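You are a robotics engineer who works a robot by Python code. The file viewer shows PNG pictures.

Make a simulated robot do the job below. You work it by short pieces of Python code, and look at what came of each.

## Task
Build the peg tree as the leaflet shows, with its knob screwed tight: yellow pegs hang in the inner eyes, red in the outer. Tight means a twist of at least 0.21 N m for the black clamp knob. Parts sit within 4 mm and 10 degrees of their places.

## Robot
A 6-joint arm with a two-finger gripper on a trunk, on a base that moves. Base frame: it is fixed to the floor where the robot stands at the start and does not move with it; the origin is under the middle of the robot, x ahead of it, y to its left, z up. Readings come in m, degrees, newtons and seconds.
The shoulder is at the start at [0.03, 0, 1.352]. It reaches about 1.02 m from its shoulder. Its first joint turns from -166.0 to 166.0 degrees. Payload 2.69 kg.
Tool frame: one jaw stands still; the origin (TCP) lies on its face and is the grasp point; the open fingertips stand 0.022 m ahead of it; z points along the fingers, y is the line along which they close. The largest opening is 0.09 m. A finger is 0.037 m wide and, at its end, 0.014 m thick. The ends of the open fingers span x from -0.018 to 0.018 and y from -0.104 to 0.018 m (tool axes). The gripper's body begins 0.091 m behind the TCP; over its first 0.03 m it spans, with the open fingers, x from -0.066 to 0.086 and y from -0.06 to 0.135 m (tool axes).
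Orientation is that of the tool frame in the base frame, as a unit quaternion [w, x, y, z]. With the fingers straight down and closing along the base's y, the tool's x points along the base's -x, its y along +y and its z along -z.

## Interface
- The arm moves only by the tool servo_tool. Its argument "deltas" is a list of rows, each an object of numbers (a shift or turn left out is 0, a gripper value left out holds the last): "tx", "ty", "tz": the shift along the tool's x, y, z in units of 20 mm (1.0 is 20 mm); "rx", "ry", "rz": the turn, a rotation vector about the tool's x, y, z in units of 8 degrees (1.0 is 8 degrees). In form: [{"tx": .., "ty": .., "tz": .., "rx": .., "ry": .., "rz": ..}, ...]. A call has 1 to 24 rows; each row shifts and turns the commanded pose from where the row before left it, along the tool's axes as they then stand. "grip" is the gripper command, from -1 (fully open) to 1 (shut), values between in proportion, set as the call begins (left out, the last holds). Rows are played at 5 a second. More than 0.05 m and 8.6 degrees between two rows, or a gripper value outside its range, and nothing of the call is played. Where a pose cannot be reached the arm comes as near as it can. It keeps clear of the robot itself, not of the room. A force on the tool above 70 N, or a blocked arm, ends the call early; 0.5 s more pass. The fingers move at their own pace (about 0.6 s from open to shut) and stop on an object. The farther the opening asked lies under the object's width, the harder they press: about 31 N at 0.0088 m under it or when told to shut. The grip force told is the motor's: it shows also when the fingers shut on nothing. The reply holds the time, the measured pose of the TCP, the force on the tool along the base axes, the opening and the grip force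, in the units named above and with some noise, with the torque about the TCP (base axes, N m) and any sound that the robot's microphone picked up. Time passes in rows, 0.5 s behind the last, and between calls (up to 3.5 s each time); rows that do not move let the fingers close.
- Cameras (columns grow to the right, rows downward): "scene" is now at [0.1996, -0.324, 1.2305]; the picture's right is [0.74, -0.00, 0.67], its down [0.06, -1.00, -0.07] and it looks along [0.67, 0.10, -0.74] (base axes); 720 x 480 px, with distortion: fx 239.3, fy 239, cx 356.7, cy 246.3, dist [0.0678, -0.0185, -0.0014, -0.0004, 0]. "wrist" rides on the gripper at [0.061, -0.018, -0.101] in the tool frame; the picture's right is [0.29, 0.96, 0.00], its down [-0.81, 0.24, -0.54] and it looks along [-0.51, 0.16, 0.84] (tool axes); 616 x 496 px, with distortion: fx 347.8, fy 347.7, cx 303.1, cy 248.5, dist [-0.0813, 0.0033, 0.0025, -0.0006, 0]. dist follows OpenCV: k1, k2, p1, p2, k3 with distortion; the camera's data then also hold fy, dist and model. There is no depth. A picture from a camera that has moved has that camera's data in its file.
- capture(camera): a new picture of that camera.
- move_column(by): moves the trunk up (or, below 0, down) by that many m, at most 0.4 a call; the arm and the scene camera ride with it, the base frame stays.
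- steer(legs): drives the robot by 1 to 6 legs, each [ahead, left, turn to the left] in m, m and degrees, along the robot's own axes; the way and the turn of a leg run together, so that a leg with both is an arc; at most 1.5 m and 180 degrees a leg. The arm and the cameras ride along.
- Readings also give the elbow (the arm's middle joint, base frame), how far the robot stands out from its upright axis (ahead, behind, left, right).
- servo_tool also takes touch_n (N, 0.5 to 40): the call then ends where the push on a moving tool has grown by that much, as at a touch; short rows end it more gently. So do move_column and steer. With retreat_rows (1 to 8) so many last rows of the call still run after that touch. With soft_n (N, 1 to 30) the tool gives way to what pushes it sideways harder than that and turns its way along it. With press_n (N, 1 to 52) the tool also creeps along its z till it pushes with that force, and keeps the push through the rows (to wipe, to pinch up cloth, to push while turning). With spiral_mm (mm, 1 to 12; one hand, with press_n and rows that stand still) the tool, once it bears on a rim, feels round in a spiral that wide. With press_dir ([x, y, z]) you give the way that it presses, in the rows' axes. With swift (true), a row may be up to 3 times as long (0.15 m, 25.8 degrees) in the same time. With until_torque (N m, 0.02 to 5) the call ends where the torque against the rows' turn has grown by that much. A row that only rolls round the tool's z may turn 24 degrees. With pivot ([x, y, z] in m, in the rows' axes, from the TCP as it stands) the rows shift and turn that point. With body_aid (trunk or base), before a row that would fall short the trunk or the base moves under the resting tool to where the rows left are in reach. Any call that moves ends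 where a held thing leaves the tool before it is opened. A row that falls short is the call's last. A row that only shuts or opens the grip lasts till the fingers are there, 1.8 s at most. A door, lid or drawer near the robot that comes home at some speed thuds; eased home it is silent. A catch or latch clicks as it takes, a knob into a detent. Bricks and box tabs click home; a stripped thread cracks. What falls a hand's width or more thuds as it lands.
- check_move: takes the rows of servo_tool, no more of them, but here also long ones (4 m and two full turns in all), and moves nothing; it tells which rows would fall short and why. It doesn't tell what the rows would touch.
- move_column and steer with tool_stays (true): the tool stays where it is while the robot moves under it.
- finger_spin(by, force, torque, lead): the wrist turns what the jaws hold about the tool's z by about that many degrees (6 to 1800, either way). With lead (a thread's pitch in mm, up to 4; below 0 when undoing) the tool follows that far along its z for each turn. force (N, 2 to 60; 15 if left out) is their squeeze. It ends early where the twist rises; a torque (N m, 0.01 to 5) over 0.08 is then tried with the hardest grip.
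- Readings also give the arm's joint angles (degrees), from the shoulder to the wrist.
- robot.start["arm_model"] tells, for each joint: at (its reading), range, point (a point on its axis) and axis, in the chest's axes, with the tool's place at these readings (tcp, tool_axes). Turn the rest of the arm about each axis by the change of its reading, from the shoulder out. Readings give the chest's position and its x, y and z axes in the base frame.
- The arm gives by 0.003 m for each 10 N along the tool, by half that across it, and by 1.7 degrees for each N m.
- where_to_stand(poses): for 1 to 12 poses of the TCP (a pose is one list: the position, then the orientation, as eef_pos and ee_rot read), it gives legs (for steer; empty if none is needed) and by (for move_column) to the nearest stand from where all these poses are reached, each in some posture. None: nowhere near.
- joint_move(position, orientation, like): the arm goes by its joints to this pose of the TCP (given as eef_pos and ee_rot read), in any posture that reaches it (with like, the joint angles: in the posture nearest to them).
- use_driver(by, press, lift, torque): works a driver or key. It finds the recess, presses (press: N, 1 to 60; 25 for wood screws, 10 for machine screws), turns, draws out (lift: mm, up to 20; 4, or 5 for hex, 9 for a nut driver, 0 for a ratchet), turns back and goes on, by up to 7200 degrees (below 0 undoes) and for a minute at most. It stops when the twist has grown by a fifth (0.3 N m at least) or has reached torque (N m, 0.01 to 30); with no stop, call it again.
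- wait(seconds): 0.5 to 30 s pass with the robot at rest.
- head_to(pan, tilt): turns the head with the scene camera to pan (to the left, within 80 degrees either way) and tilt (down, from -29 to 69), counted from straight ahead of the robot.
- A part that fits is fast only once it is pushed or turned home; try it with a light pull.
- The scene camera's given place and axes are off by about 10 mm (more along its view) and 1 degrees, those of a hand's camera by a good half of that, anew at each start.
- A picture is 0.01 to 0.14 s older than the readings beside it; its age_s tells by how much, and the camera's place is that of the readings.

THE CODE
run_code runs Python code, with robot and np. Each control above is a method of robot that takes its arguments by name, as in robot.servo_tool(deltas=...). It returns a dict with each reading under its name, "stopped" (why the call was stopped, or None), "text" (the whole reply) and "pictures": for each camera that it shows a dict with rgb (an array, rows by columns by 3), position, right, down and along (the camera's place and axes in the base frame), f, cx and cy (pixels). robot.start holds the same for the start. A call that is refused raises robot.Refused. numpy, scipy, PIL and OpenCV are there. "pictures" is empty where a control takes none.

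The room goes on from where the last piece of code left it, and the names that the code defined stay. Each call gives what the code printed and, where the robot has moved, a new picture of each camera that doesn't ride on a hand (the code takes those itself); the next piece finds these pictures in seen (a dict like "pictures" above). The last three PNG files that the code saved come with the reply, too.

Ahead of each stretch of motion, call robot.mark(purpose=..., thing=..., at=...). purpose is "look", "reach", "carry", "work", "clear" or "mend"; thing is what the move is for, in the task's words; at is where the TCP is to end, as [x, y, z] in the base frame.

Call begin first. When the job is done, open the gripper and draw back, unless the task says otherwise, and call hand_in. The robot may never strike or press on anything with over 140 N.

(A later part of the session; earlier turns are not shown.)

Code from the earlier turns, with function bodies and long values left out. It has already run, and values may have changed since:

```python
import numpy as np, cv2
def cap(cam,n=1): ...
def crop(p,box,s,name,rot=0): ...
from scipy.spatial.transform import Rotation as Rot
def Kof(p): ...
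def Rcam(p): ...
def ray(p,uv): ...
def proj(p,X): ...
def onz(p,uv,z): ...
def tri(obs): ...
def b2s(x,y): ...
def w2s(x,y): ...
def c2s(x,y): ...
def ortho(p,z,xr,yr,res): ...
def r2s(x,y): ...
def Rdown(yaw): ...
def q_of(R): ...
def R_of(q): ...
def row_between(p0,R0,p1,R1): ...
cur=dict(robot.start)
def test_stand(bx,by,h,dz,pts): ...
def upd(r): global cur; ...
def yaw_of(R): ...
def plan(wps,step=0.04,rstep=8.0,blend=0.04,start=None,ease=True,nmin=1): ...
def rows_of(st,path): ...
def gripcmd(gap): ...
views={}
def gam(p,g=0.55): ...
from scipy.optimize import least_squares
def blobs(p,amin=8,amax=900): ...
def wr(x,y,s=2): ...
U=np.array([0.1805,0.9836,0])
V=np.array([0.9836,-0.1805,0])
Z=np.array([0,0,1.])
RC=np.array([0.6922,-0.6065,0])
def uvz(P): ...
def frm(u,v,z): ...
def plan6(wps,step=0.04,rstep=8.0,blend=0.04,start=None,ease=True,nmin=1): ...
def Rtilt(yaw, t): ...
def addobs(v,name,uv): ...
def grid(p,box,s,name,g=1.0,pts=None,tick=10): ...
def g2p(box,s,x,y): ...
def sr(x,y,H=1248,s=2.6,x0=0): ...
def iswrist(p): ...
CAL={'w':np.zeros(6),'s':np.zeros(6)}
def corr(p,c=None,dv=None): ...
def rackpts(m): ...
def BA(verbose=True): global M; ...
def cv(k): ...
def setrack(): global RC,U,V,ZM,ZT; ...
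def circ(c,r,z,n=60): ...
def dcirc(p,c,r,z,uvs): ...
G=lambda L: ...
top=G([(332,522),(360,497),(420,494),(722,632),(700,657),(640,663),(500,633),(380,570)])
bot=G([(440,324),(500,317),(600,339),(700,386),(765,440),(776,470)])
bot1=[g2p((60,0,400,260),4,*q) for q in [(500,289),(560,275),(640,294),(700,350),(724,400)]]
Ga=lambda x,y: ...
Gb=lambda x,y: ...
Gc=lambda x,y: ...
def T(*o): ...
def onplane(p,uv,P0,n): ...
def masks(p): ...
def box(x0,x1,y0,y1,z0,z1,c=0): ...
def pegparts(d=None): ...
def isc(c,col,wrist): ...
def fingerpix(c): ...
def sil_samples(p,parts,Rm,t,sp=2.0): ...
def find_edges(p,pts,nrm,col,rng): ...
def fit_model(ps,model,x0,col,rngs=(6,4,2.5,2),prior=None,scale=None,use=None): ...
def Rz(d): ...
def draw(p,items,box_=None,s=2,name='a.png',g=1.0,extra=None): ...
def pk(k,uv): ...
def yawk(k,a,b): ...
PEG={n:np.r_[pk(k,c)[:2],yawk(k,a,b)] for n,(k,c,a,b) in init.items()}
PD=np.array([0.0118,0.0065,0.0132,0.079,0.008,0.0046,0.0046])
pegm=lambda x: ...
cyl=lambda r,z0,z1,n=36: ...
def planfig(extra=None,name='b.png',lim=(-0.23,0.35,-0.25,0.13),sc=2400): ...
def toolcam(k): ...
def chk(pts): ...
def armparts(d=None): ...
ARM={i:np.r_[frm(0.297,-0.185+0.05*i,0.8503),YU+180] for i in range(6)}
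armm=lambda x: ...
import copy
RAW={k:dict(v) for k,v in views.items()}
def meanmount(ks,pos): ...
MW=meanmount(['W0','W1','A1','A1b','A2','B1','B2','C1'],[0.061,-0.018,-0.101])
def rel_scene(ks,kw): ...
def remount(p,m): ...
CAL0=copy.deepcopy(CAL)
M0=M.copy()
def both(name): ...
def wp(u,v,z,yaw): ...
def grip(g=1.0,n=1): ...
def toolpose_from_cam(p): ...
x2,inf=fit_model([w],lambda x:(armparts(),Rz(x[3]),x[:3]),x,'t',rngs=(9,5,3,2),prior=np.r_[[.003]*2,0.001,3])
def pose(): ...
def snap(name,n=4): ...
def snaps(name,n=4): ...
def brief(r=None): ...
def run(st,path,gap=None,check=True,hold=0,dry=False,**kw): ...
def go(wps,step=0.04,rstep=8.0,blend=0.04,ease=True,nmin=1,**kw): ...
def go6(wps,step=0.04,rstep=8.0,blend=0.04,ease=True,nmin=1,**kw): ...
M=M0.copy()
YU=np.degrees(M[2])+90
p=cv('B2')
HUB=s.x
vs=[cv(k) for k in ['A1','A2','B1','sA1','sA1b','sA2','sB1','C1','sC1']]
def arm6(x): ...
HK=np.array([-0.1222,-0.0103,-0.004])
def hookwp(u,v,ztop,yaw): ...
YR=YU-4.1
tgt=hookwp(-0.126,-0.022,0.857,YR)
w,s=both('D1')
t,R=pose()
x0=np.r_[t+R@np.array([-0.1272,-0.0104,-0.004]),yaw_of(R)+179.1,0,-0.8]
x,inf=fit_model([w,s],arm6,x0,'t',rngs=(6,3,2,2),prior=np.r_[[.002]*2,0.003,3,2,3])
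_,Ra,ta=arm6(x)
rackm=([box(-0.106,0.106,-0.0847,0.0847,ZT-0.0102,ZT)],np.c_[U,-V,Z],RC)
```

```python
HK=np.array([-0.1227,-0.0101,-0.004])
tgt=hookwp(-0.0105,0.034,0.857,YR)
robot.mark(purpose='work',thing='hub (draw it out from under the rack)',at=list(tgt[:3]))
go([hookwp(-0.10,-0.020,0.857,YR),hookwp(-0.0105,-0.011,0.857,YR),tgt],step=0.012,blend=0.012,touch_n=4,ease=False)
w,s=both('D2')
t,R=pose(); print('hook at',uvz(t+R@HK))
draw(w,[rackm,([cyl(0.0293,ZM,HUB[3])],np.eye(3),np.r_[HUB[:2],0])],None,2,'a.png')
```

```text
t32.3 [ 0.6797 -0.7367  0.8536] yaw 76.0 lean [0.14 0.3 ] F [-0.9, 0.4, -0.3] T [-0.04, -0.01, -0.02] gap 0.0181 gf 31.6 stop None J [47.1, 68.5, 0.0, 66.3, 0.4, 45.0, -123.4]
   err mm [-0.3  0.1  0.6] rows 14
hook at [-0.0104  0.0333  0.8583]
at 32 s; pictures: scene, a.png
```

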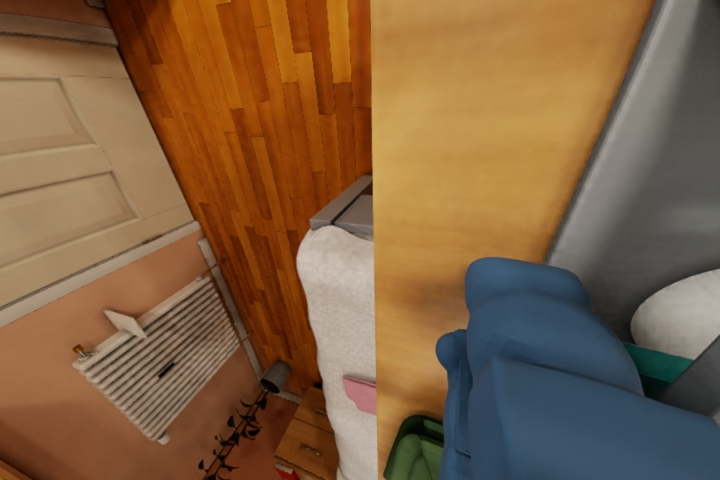

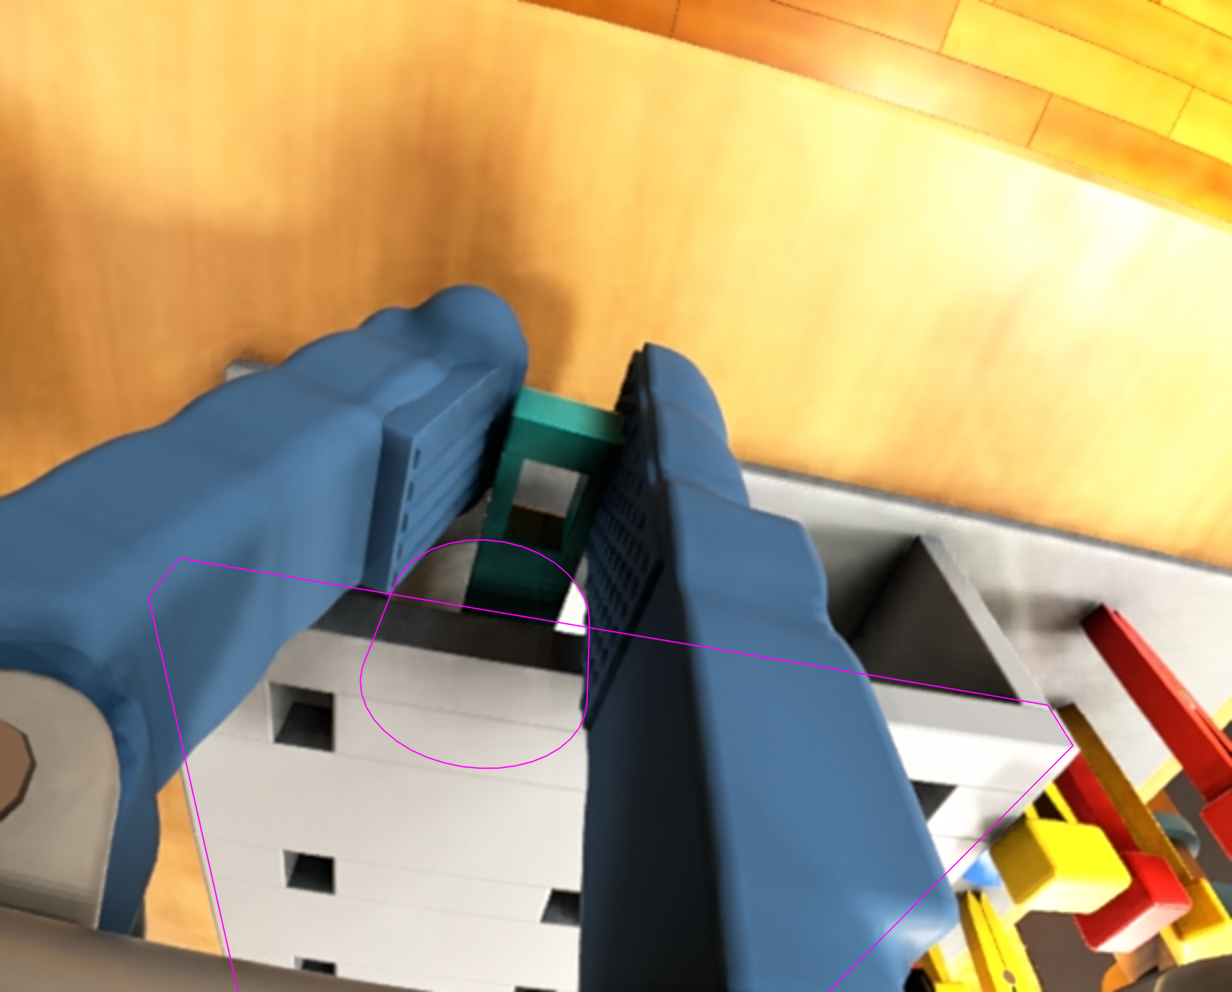

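```python
tgt=hookwp(-0.060,0.0295,0.8565,YR)
robot.mark(purpose='work',thing='hub (draw it out from under the rack)',at=list(hookwp(-0.114,0.0247,0.856,YR)[:3]))
go([tgt],step=0.012,touch_n=8,ease=False)
w,s=both('D3')
t,R=pose(); print('hook at',uvz(t+R@HK))
hp=frm(-0.0942,0.0266,0)
draw(w,[rackm,([cyl(0.0293,ZM,HUB[3])],np.eye(3),hp)],(100,150,420,450),3.5,'a.png')
```

```text
t34.9 [ 0.6679 -0.7836  0.8502] yaw 75.9 lean [ 0.11 -0.21] F [0.5, 0.3, -0.3] T [0.0, -0.01, 0.0] gap 0.0181 gf 31.3 stop None J [50.3, 72.7, 0.0, 57.2, -0.1, 49.7, -126.2]
   err mm [ 1.   1.1 -2.3] rows 5
hook at [-0.0587  0.03    0.8538]
at 35 s; pictures: scene, a.png
```

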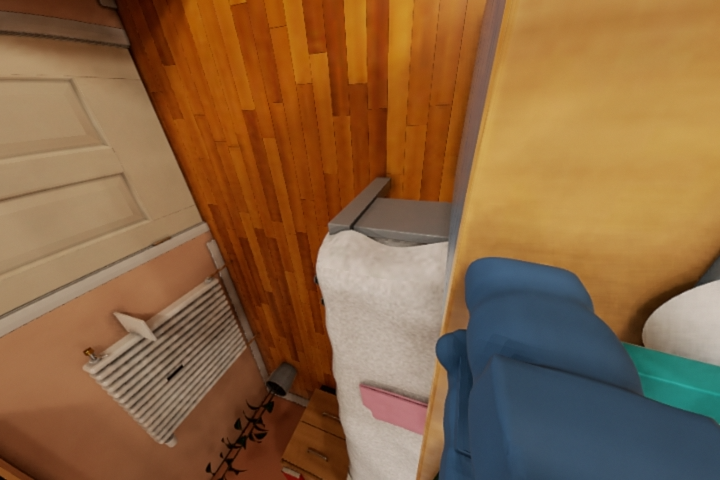

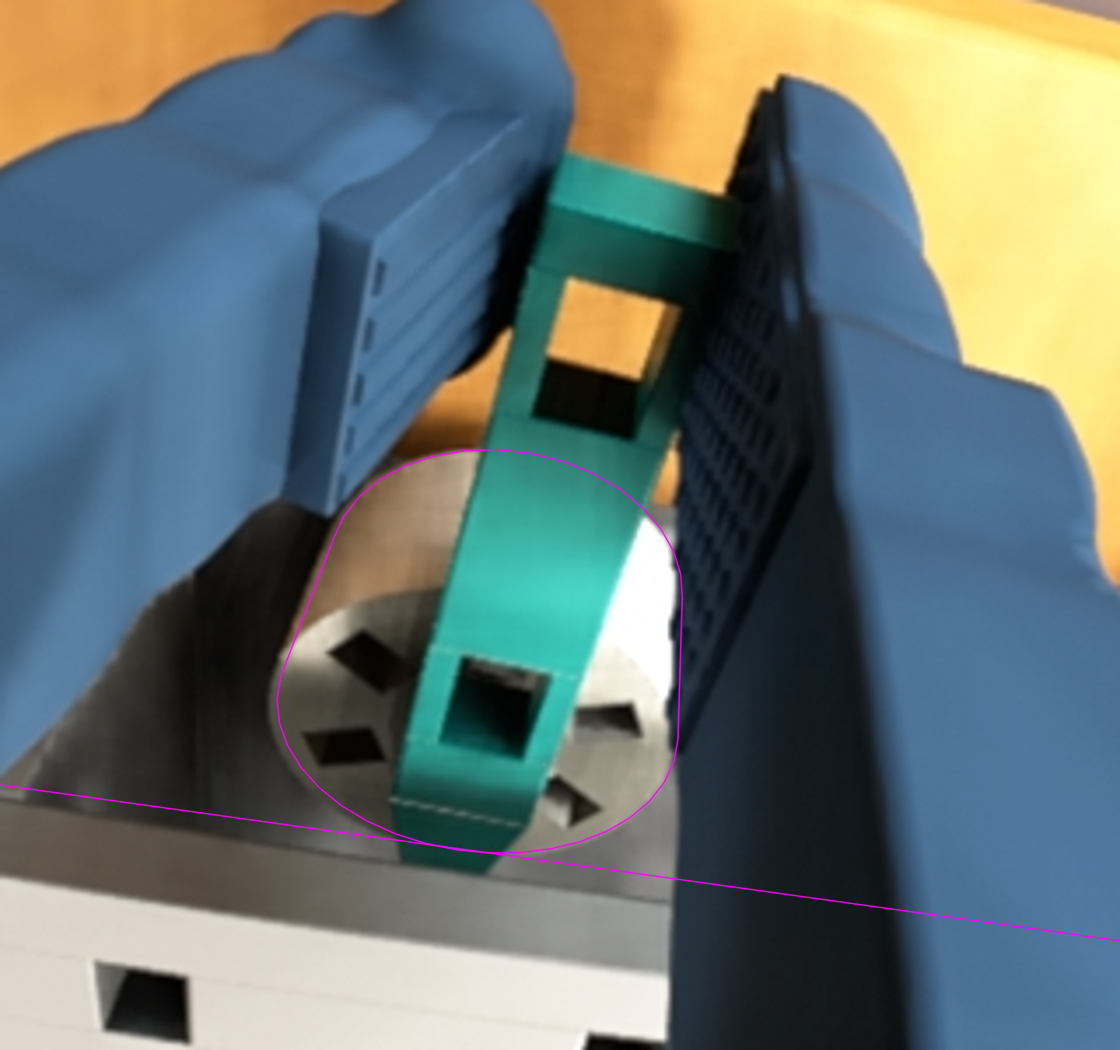

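```python
tgt=hookwp(-0.1185,0.025,0.8545,YR)
go([tgt],step=0.012,touch_n=8,ease=False)
w,s=both('D4')
t,R=pose(); print('hook at',uvz(t+R@HK))
hp=frm(-0.153,0.022,-0.005)
draw(w,[rackm,([cyl(0.0293,ZM,HUB[3])],np.eye(3),hp)],(60,180,400,496),3.5,'a.png')
```

```text
t37.8 [ 0.6506 -0.8426  0.8504] yaw 75.7 lean [-0.04  0.13] F [0.1, -1.3, -1.0] T [-0.01, 0.02, -0.02] gap 0.0181 gf 30.8 stop None J [54.1, 80.1, 0.0, 40.5, 0.1, 59.3, -129.9]
   err mm [-1.6 -1.1 -0.1] rows 6
hook at [-0.1199  0.0237  0.8547]
at 38 s; pictures: scene, a.png
```

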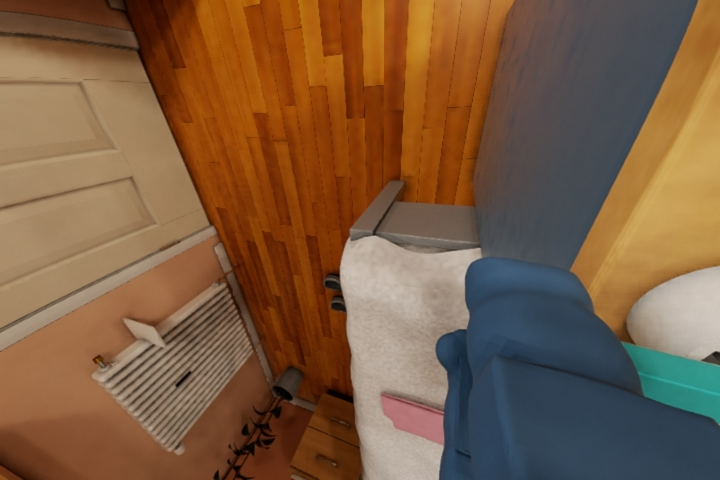

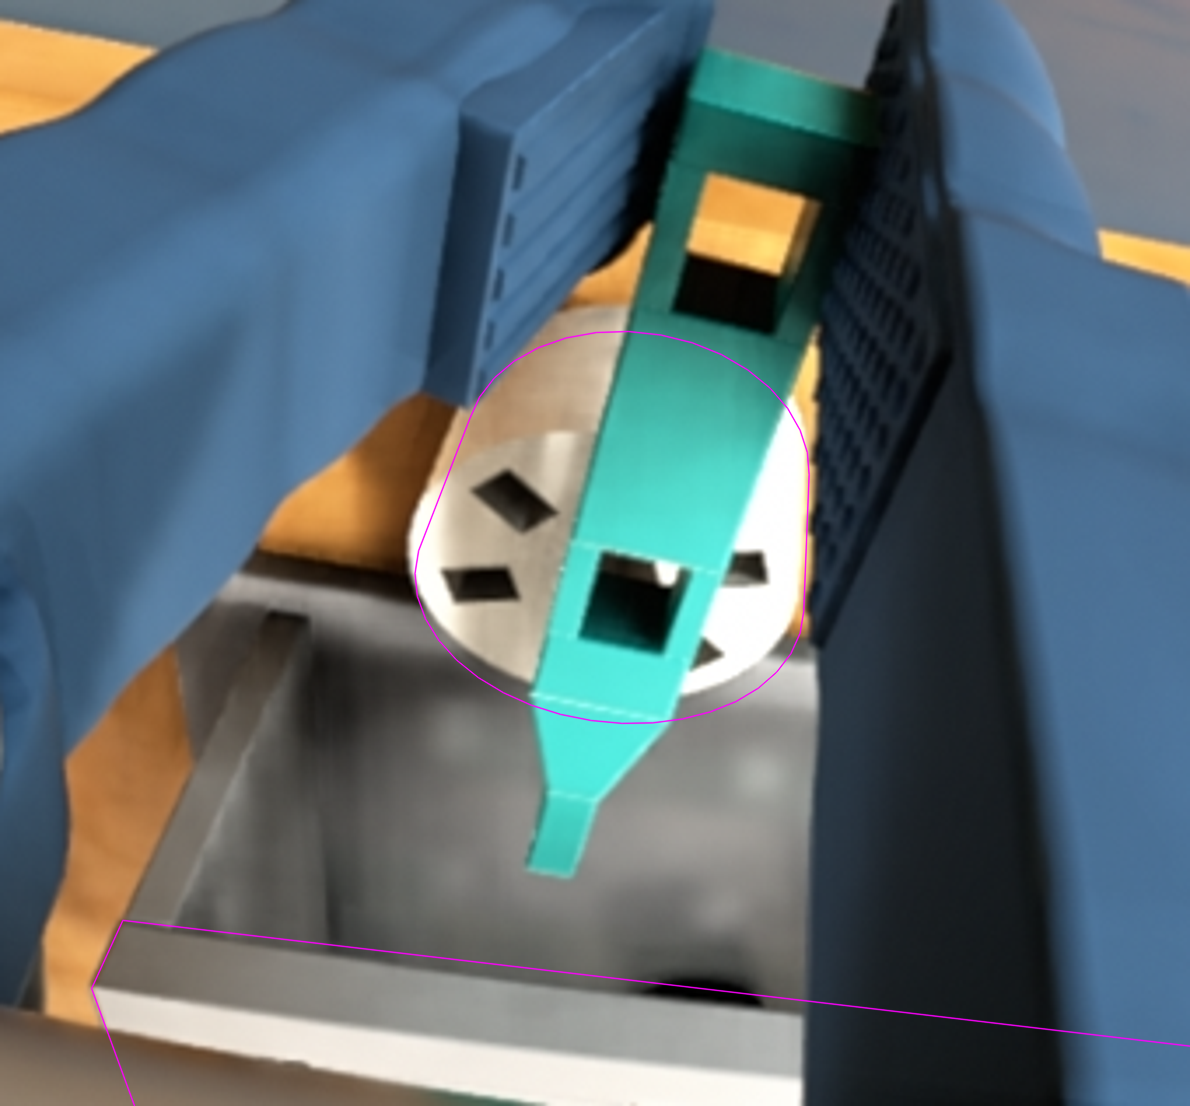

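```python
t,R=pose(); c3=views['C3']['tcp']
robot.mark(purpose='carry',thing='teal arm (back to its rails)',at=list(c3))
a=t+0.0015*U
go([(a[0],a[1],t[2]+0.02,YR),(a[0],a[1],0.955,YR),(c3[0],c3[1],0.955,YU),(c3[0],c3[1],0.866,YU)],blend=0.03)
w,s=both('D5')
x,inf=fit_model([w],armm,ARM[1],'t',rngs=(6,3,2,2),prior=np.r_[[.003]*2,0.001,3]); print(uvz(x[:3]),inf['n'],inf['rms'])
pg,inf=fit_model([w,s],lambda x:(pegparts(),Rz(x[3]),x[:3]),np.r_[PEG['R1'][:2],ZM+PD[3],PEG['R1'][2]],'r',rngs=(12,8,5,3,2),prior=np.r_[[.004]*3,10]); print((pg-np.r_[PEG['R1'][:2],ZM+PD[3],PEG['R1'][2]])*1000,inf['n'],inf['rms'])
draw(w,[armm(ARM[1]),pegm(PEG['R1']),pegm(PEG['R2'])],None,2,'a.png')
```

```text
t41.9 [ 0.5263 -0.3997  0.8671] yaw 79.6 lean [-0.19  0.15] F [0.1, 0.6, 0.2] T [0.0, 0.02, 0.03] gap 0.0181 gf 31.4 stop None J [27.9, 44.6, 0.0, 134.9, 3.7, 0.7, -111.2]
   err mm [1.4 2.2 1.1] rows 18
[ 0.2961 -0.1351  0.8524] 125 0.3372958143384094
[  -0.1047   -0.2948    1.022  -185.8962] 302 0.6335313912454695
at 42 s; pictures: scene, a.png
```

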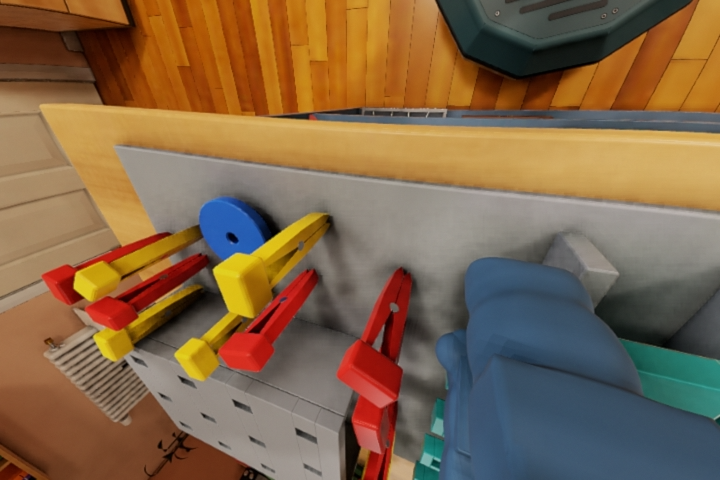

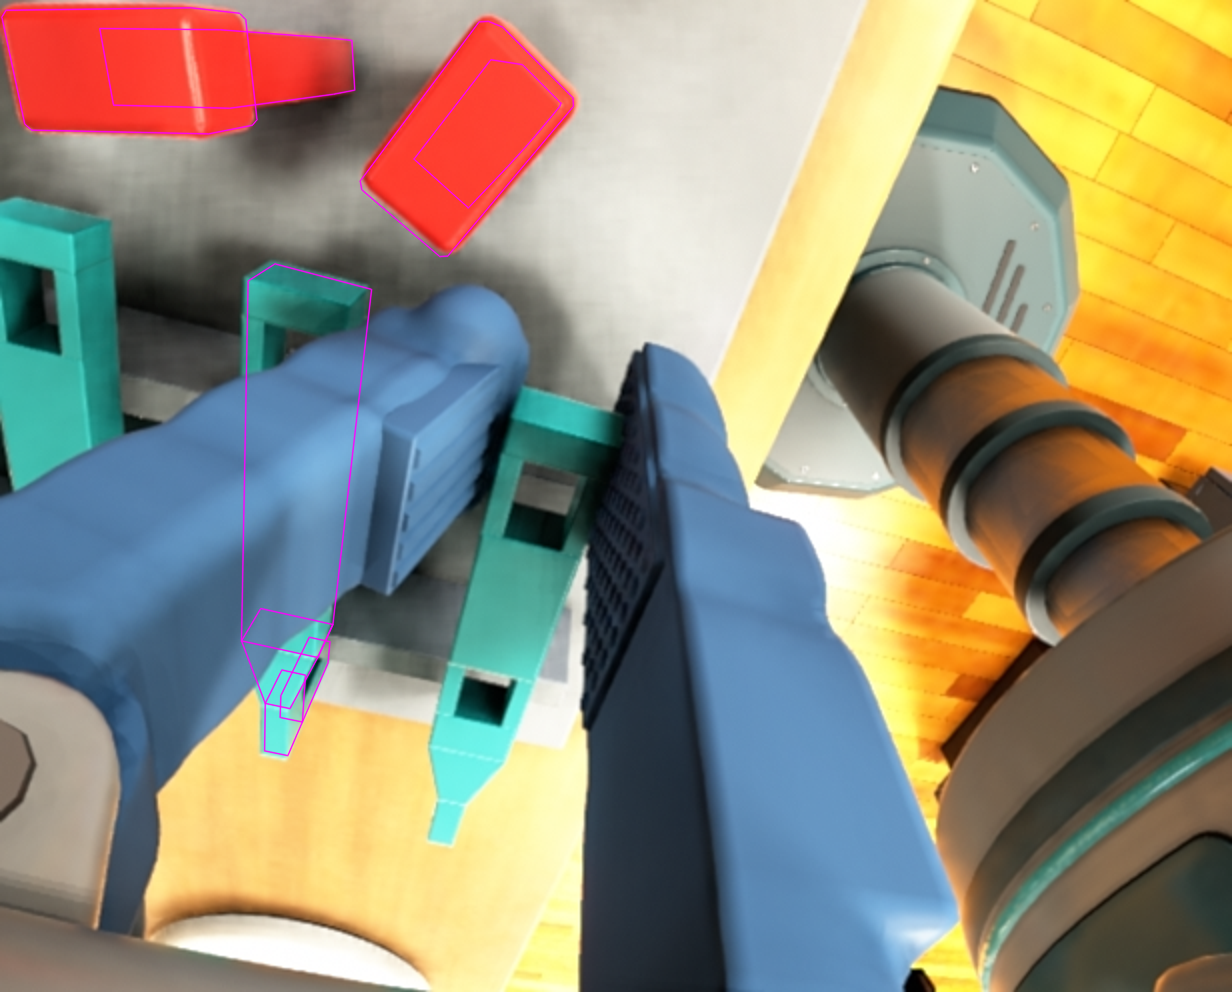

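```python
go([(c3[0],c3[1]+0.001,0.8465,YU+0.5)],step=0.005,touch_n=2.5,ease=False)
t,R=pose()
robot.mark(purpose='clear',thing='teal arm',at=[t[0],t[1],0.95])
grip(gripcmd(0.024))
HP=frm(-0.158,0.023,0)
g=HP+Rdown(YU)@np.array([0,0.0295+0.005,0])
a=t-0.0015*V
robot.mark(purpose='reach',thing='hub',at=[g[0],g[1],0.829])
go([(a[0],a[1],t[2]+0.006,YU),(a[0],a[1],0.90,YU),(a[0],a[1]-0.01,0.945,YU)],blend=0.01,step=0.03,ease=False)
go([(g[0],g[1]+0.03,0.945,YU),(g[0],g[1],0.895,YU)],gap=0.072,blend=0.04)
w,s=both('E1')
draw(w,[rackm,([cyl(0.0293,0.803,0.833)],np.eye(3),HP)],None,2,'a.png')
```

```text
t43.7 [ 0.5268 -0.402   0.8487] yaw 80.5 lean [-0.05 -0.08] F [0.5, 0.4, -0.7] T [-0.05, -0.01, 0.02] gap 0.0175 gf 30.5 stop stopped in row 5: the force on the tool changed by as much as was asked; the commanded pose now lies on the row's line, as far along as the tool got J [28.1, 47.3, 0.0, 134.1, 0.4, -1.6, -109.2]
    ["stopped in row 5: the force on the tool changed by as much as was asked; the commanded pose now lies on the row's line, as far along as the tool got"]
   err mm [ 1.9 -1.2  2.2] rows 5
t44.5 [ 0.5269 -0.4017  0.8486] yaw 80.5 lean [-0.12 -0.04] F [0.3, -0.8, -0.2] T [0.04, 0.02, 0.01] gap 0.0236 gf 0.0 stop None J [28.1, 47.4, 0.0, 134.1, 0.3, -1.5, -109.0]
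    ['mean force: [-0.17, 0.23, 0.0]']
t45.8 [ 0.5244 -0.4117  0.9463] yaw 80.0 lean [ 0.37 -0.02] F [-0.2, -0.8, -0.2] T [0.0, -0.01, 0.0] gap 0.0236 gf 0.1 stop None J [29.8, 31.2, 0.0, 137.2, 1.0, 11.2, -110.9]
   err mm [-1.   0.   1.3] rows 4
t48.7 [ 0.647  -0.7599  0.8949] yaw 79.6 lean [-0.34 -0.15] F [-0.4, 0.5, -0.1] T [-0.03, -0.01, 0.01] gap 0.072 gf 0.1 stop None J [50.2, 63.5, 0.0, 70.0, -0.4, 46.4, -129.8]
   err mm [-2.3 -2.4 -0.1] rows 12
at 49 s; pictures: scene, a.png
```

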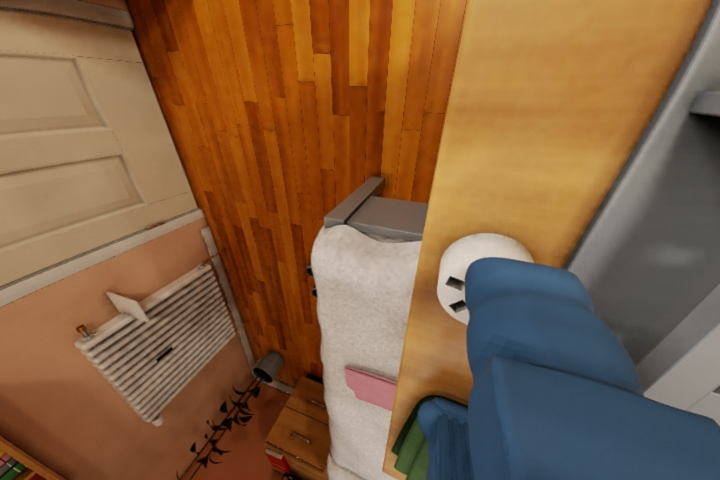

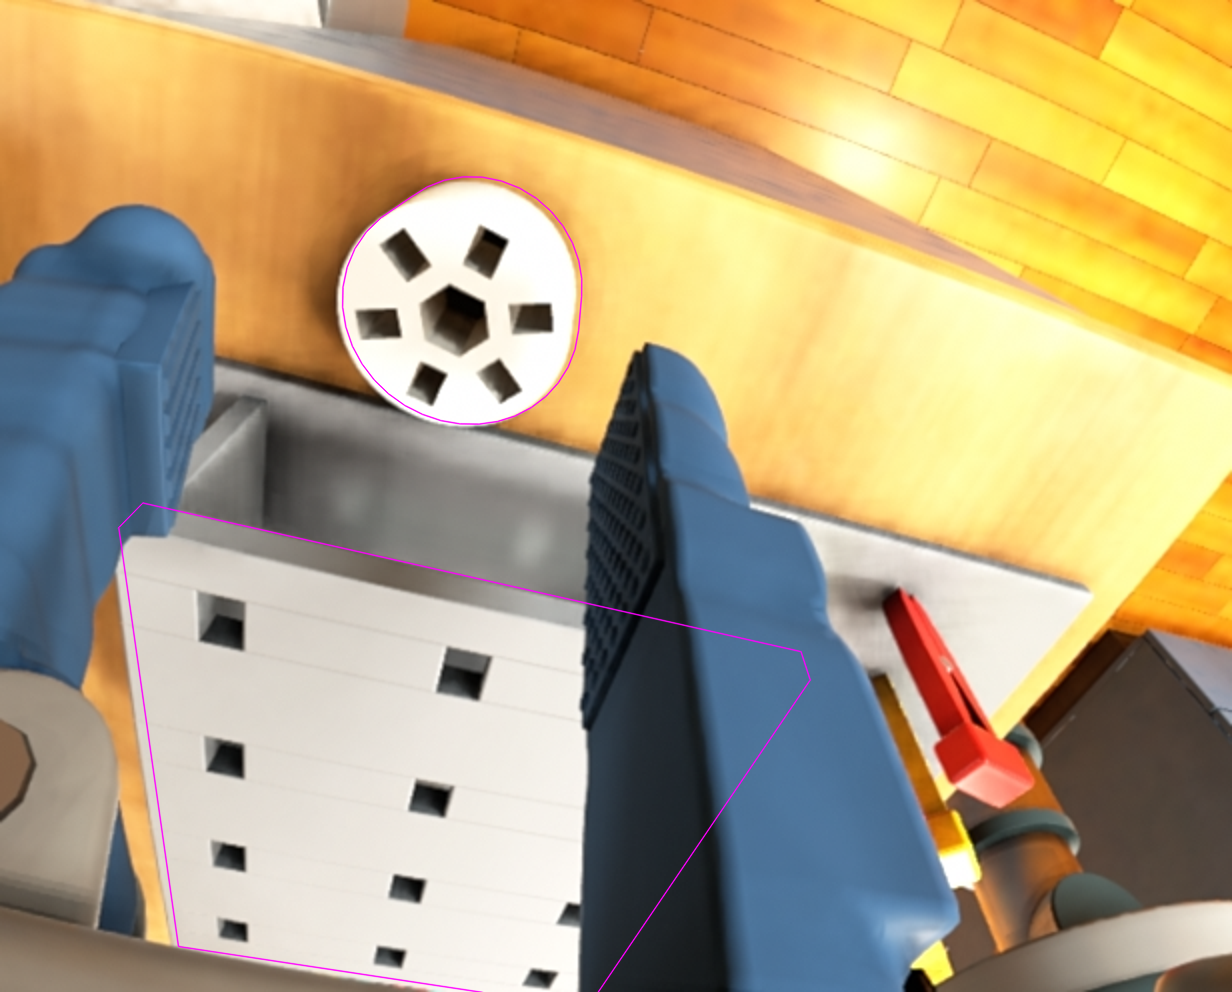

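```python
def poly_samples(polys,sp=0.0008):
    """polys: list of (n,3) arrays, each a hole outline. returns index pairs and fractions"""
    ia,ib,f,pc=[],[],[],[]; o=0
    for k,P in enumerate(polys):
        for i in range(len(P)):
            j=(i+1)%len(P); l=np.linalg.norm(P[j]-P[i]); m=min(0.3,0.0009/l)
            for t in np.linspace(m,1-m,max(1,int(l/sp))): ia.append(o+i); ib.append(o+j); f.append(t); pc.append(k)
        o+=len(P)
    return np.array(ia),np.array(ib),np.array(f)[:,None],np.array(pc)
def hole_edges(p,pts,nrm,rng,rim):
    img=p['rgb'].astype(np.float32); ts=np.arange(-rng-2.5,rng+2.51,0.5)
    Q=(pts[:,None,:]+ts[None,:,None]*nrm[:,None,:]).astype(np.float32)
    C=cv2.remap(img,Q[...,0],Q[...,1],cv2.INTER_LINEAR,borderMode=cv2.BORDER_REPLICATE); h,w=img.shape[:2]
    I=C[:,:-8];O=C[:,8:]; D=np.linalg.norm(C[:,6:-2]-C[:,2:-6],axis=2)   # normal points from the rim into the hole
    ok=rim(I)&~fingerpix(O)&~fingerpix(I)&(np.linalg.norm(I-O,axis=2)>14)&rim.other(I,O)
    tt=ts[4:-4]; sc=np.where(ok,np.sqrt(D)*np.exp(-(tt/(rng*1.3))**2),0); off=np.full(len(pts),np.nan)
    for i in range(len(pts)):
        if not(3<pts[i,0]<w-4 and 3<pts[i,1]<h-4): continue
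        j=sc[i].argmax()
        if sc[i,j]<2.2: continue
        a,b=C[i,j],C[i,j+8]; f=(C[i,j:j+9]-a)@(b-a)/((b-a)@(b-a)); k=np.nonzero((f[:-1]<0.5)&(f[1:]>=0.5))[0]
        if len(k)==0: continue
        k=k[np.abs(k-3.5).argmin()]; off[i]=ts[j+k]+0.5*(0.5-f[k])/(f[k+1]-f[k])
    return off
def rim_white(c): return (c.min(-1)>0.62*c.max(-1))&(c.mean(-1)>95)
rim_white.other=lambda I,O:(O.mean(-1)<I.mean(-1)-10)&~isc(O,'t',True)
def rim_teal(c): return isc(c,'t',True)
rim_teal.other=lambda I,O:~isc(O,'r',True)&~isc(O,'y',True)&((O.mean(-1)<I.mean(-1)-8)|~isc(O,'t',True))
def fit_holes(ps,model,x0,rim,rngs=(6,4,2.5,2),prior=None,sil=None):
    """model(x)->(polys,R,t); sil=(fn x->parts, colour) adds outline edges"""
    x=np.array(x0,float); x00=x.copy()
    for rng in rngs:
        polys,Rm,t=model(x); ia,ib,f,pc=poly_samples(polys); A=np.vstack(polys)@Rm.T+t; cen=np.array([P.mean(0) for P in polys])@Rm.T+t; obs=[]; ob2=[]
        for p in ps:
            X=A[ia]*(1-f)+A[ib]*f
            if ((X-p['position'])@p['along']).min()>0.01:
                uv=proj(p,X); d=proj(p,A[ib])-proj(p,A[ia]); n=np.c_[d[:,1],-d[:,0]]; n/=np.linalg.norm(n,axis=1)[:,None]+1e-9
                n*=np.sign(((proj(p,cen)[pc]-uv)*n).sum(1))[:,None]
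                o=hole_edges(p,np.clip(uv,-2000,2000),n,rng,rim); g=np.isfinite(o)
                if g.sum()>3: obs.append((p,ia[g],ib[g],f[g],n[g],uv[g]+n[g]*o[g,None]))
            if sil:
                parts=sil[0](x); S=sil_samples(p,parts,Rm,t)
                if len(sil)>2: S=[s for s in S if sil[2](parts[s[0]][s[1]]*(1-s[3])+parts[s[0]][s[2]]*s[3])]
                if S:
                    offs=np.r_[0,np.cumsum([len(q) for q in parts])]; B=np.vstack(parts)
                    ja=np.array([offs[s[0]]+s[1] for s in S]); jb=np.array([offs[s[0]]+s[2] for s in S]); ff=np.array([s[3] for s in S])[:,None]; n=np.array([s[4] for s in S])
                    uv=proj(p,(B[ja]*(1-ff)+B[jb]*ff)@Rm.T+t); o=find_edges(p,uv,n,sil[1],rng); g=np.isfinite(o)
                    if g.sum()>3: ob2.append((p,ja[g],jb[g],ff[g],n[g],uv[g]+n[g]*o[g,None]))
        if not obs and not ob2: return x,dict(n=0,rms=9,obs=[])
        def res(x):
            polys,Rm,t=model(x); A=np.vstack(polys)@Rm.T+t
            r=[((proj(p,A[ia]*(1-f)+A[ib]*f)-q)*n).sum(1) for p,ia,ib,f,n,q in obs]
            if ob2:
                B=np.vstack(sil[0](x))@Rm.T+t; r+=[((proj(p,B[ia]*(1-f)+B[ib]*f)-q)*n).sum(1) for p,ia,ib,f,n,q in ob2]
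            if prior is not None: r.append((x-x00)/prior*0.7)
            return np.concatenate(r)
        s=least_squares(res,x,loss='cauchy',f_scale=max(0.6,rng/4),x_scale='jac'); x=s.x
        nn=sum(len(o[1]) for o in obs+ob2)
    return x,dict(n=nn,rms=round(float(np.median(np.abs(s.fun[:nn]))*1.48),2),obs=obs+ob2)
def asitems(m): polys,Rm,t=m; return (polys,Rm,t)
HD=np.array([0.0135,0.0245,0.0037,0.0078])  # slot r1, r2, half width, hex half across flats
def hubpolys(d=None,hexa=True):
    r1,r2,w,af=HD if d is None else d
    P=[np.array([[r1,-w,0],[r2,-w,0],[r2,w,0],[r1,w,0]])@Rz(60*i).T for i in range(6)]
    if hexa: P.append(np.array([[af/np.cos(np.pi/6)*np.cos(a),af/np.cos(np.pi/6)*np.sin(a),0] for a in np.radians(30+60*np.arange(6))]))
    return P
c=onz(w,(455/2-.5,319/2-.5),0.833); d=onz(w,(531/2-.5,318/2-.5),0.833)-c; a0=np.degrees(np.arctan2(d[1],d[0])); print(c,np.linalg.norm(d),a0)
x,inf=fit_holes([w],lambda x:(hubpolys(x[3:]),Rz(x[2]),np.array([x[0],x[1],0.833])),np.r_[c[:2],a0,HD],rim_white,rngs=(3,2,2),prior=np.r_[.003,.003,5,[.002]*4]); print(x,inf['n'],inf['rms'])
def rackpolys(): return [np.array([[u+a*0.0085,v+b*0.0054,0] for a,b in [(-1,-1),(1,-1),(1,1),(-1,1)]]) for u in (np.arange(4)-1.5)*M[4] for v in (np.arange(3)-1)*M[5]]
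rackh=lambda x:(rackpolys(),np.c_[U,-V,Z]@Rz(x[3]),RC+Z*ZT+x[:3])
for k in ['E1','D2','B1','A1']:
    y,inf=fit_holes([corr(views[k])],rackh,np.zeros(4),rim_white,rngs=(7,4,2,2),prior=np.r_[[.004]*3,1]); print(k,'rack seen off by',y*[1000,1000,1000,1],inf['n'],inf['rms'])
print(np.array(cur['eef_pos'])-pose()[0])
draw(w,[(hubpolys(x[3:]),Rz(x[2]),np.array([x[0],x[1],0.833])),([cyl(0.03,-0.03,0)],np.eye(3),np.array([x[0],x[1],0.833]))],(150,70,310,230),7,'a.png')
```

```text
[ 0.6845 -0.7632  0.833 ] 0.01888204600971488 -173.2471064679952
[   0.6846   -0.7626 -172.0469    0.014     0.0243    0.0037    0.0081] 318 0.16
E1 rack seen off by [ 1.1563 -1.4599  0.5756 -0.2135] 634 0.29
D2 rack seen off by [-0.5595 -0.6618  1.2607 -0.211 ] 249 0.4
B1 rack seen off by [-0.7492  1.0056 -1.0172 -0.1195] 816 0.28
A1 rack seen off by [ 0.4344 -0.9293  0.7805 -0.0859] 589 0.13
[-0.0011  0.0012 -0.0003]
at 49 s; pictures: a.png
```

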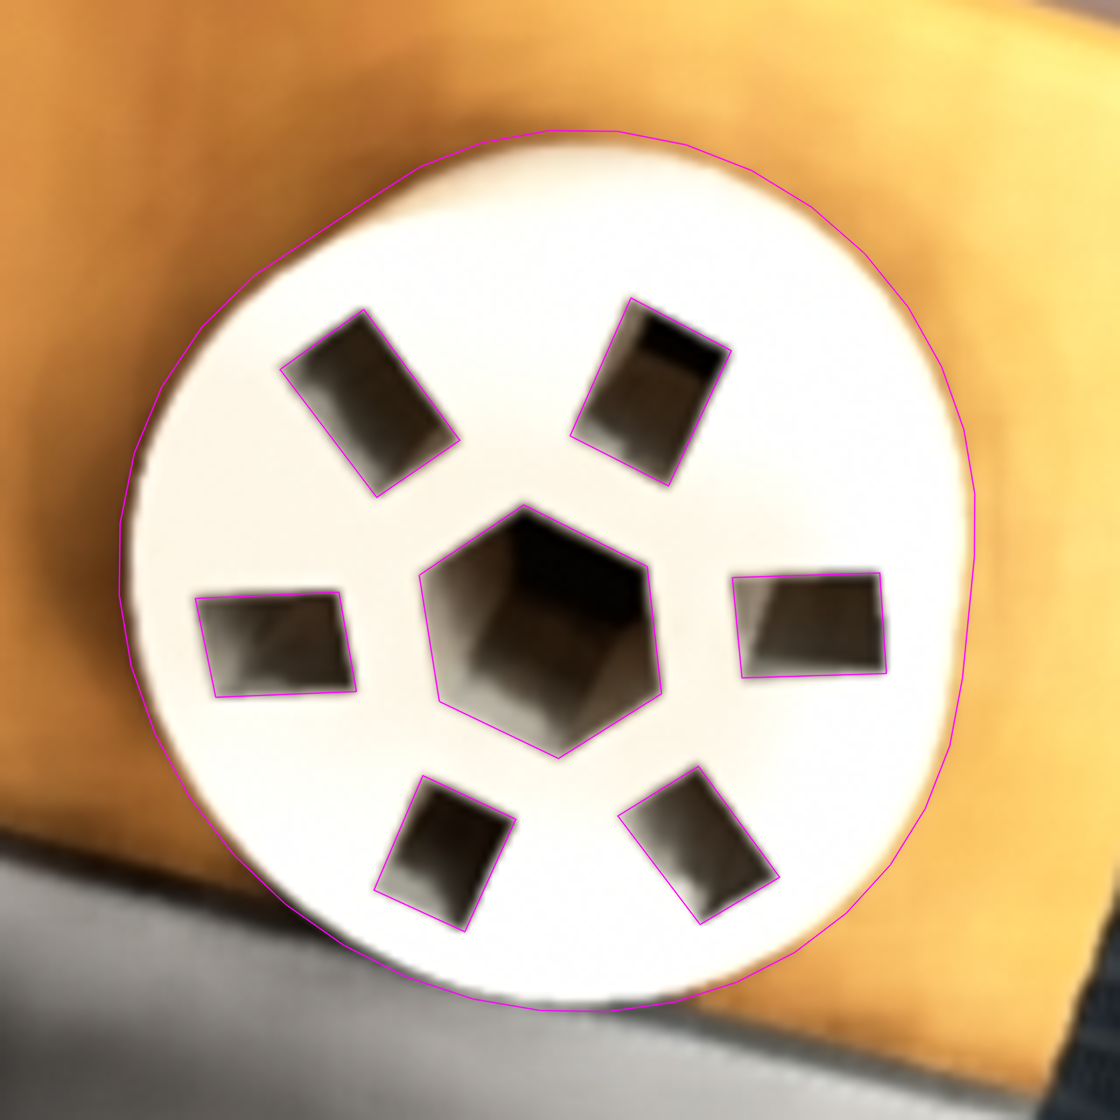

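```python
HD=np.array([0.014,0.0243,0.0037,0.0081]); HUBX=x[:3].copy(); HP=np.r_[x[:2],0]
g1=HP+Rdown(YU)@np.array([0,0.0292+0.004,0]); g2=HP+Rdown(YU)@np.array([0,0.0292+0.001,0])
robot.mark(purpose='reach',thing='hub',at=[g2[0],g2[1],0.828])
go([(g1[0],g1[1],0.865,YU),(g1[0],g1[1],0.838,YU),(g2[0],g2[1],0.828,YU)],step=0.015,blend=0.008,touch_n=5,ease=False)
grip(1.0)
w,s=both('E2')
hub6=lambda x:(hubpolys(),Rz(x[3])@Rot.from_euler('yx',x[4:6],degrees=True).as_matrix(),x[:3])
x,inf=fit_holes([w],hub6,np.r_[HP[:2],0.833,HUBX[2],0,0],rim_white,rngs=(10,6,3,2,2),prior=np.r_[[.003]*3,3,3,3]); print(x,inf['n'],inf['rms'])
t,R=pose(); _,Ra,ta=hub6(x); print('in tool',R.T@(ta-t),R.T@Ra)
draw(w,[hub6(x),([cyl(0.0292,-0.03,0)],Ra,ta)],(20,80,400,400),3.2,'a.png')
```

```text
t51.9 [ 0.6562 -0.7557  0.829 ] yaw 79.7 lean [0.13 0.26] F [0.2, 0.2, 0.2] T [0.03, 0.0, 0.0] gap 0.072 gf 0.0 stop None J [49.6, 71.1, 0.0, 65.1, 0.5, 43.7, -129.8]
   err mm [1.3 1.6 1. ] rows 5
t52.9 [ 0.6555 -0.7559  0.8287] yaw 79.7 lean [-0.22 -0.08] F [-0.5, 0.0, -0.3] T [0.01, 0.01, -0.02] gap 0.0577 gf 30.9 stop None J [49.5, 71.1, 0.0, 65.1, -0.1, 43.7, -129.2]
    ['mean force: [0.02, -0.23, 0.26]']
[   0.6832   -0.7602    0.832  -172.0299   -0.5061    0.054 ] 306 0.35
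in tool [-0.0007 -0.028  -0.0034] [[ 0.3133  0.9497 -0.0016]
 [ 0.9496 -0.3133 -0.0045]
 [-0.0048 -0.0001 -1.    ]]
at 53 s; pictures: scene, a.png
```

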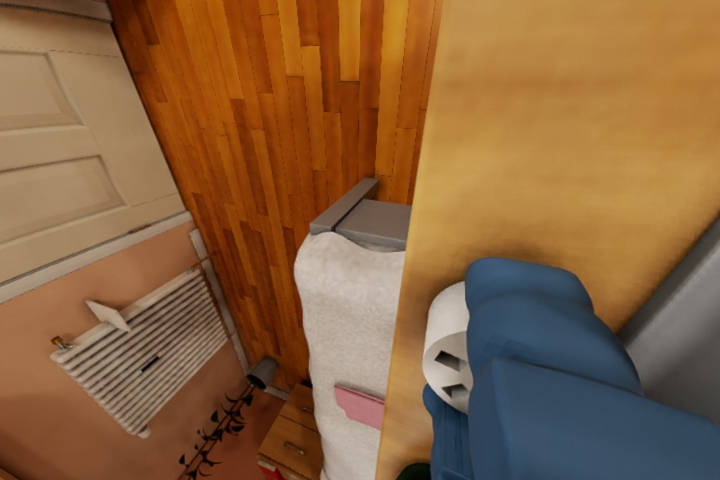

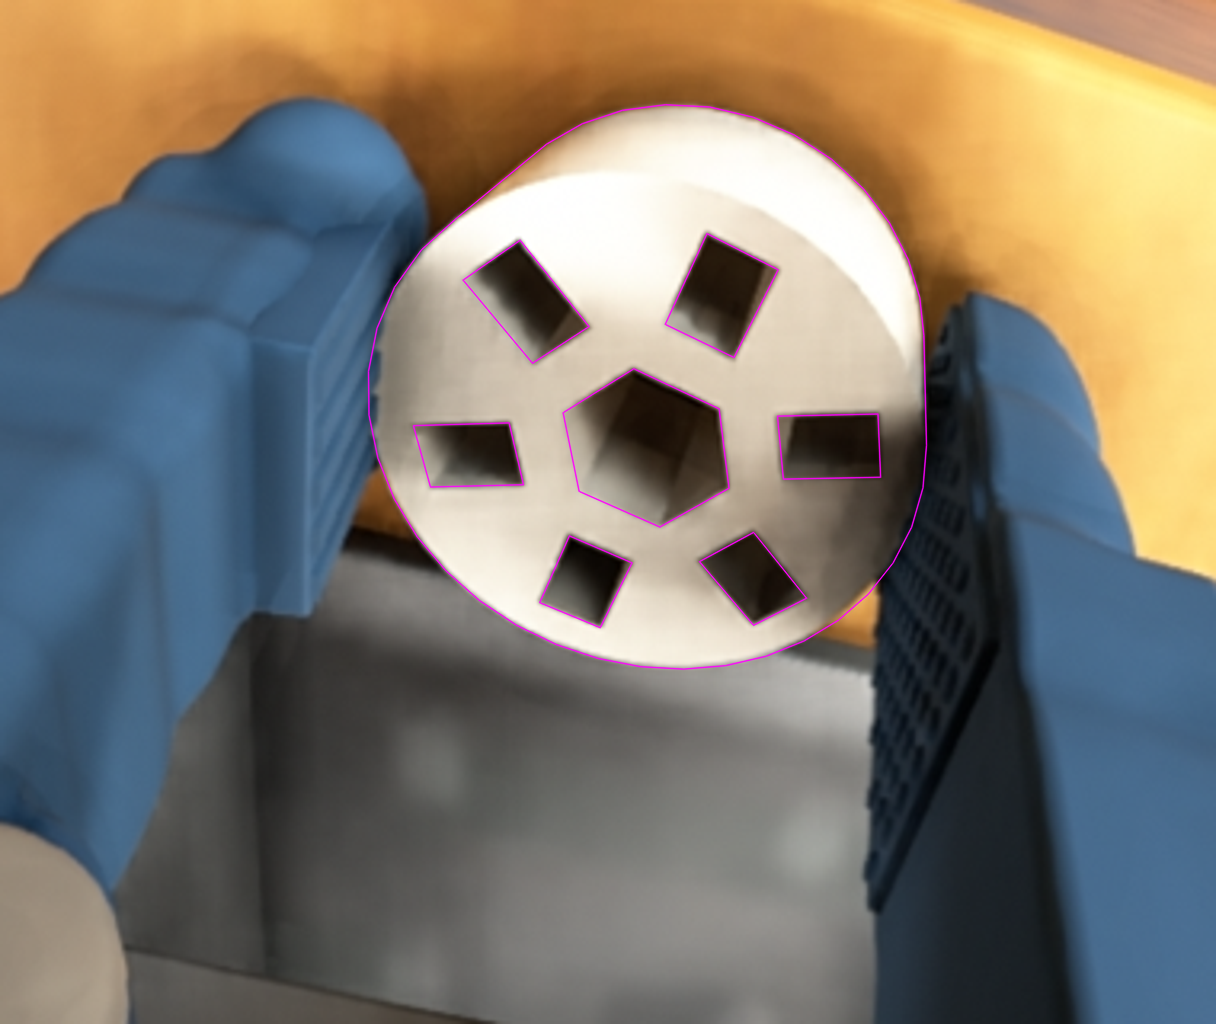

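```python
HUBT=(R.T@(ta-t),R.T@Ra)
POST=np.array([0.668,0.005,0])
g=POST-0.078*U-Rdown(YU)@np.array([0,-0.028,0])
robot.mark(purpose='carry',thing='hub',at=list(POST[:2]-(Rdown(YU)@np.array([0,-0.028,0]))[:2])+[1.03])
go([(t[0],t[1],0.95,YU),(g[0],g[1]-0.15,1.02,YU),(g[0],g[1],1.06,YU)],blend=0.05)
w,s=both('F1')
grid(w,(0,0,616,496),2,'a.png')
uv=proj(w,[[0.668,0.005,1.04]])[0]; print(uv)
bx=(int(uv[0])-60,int(uv[1])-70,int(uv[0])+60,min(496,int(uv[1])+90)); print(bx); grid(w,bx,8,'b.png',g=1.3)
```

```text
t58.5 [ 0.6216 -0.067   1.0604] yaw 80.2 lean [ 0.45 -0.04] F [0.3, -0.7, -1.2] T [0.02, 0.03, -0.01] gap 0.0577 gf 31.2 stop None J [-22.0, 21.8, 0.0, 122.4, -0.2, 35.3, -58.1]
   err mm [-5.2 -0.1  0.4] rows 22
[194.9466 325.628 ]
(134, 255, 254, 415)
at 58 s; pictures: scene, a.png, b.png
```

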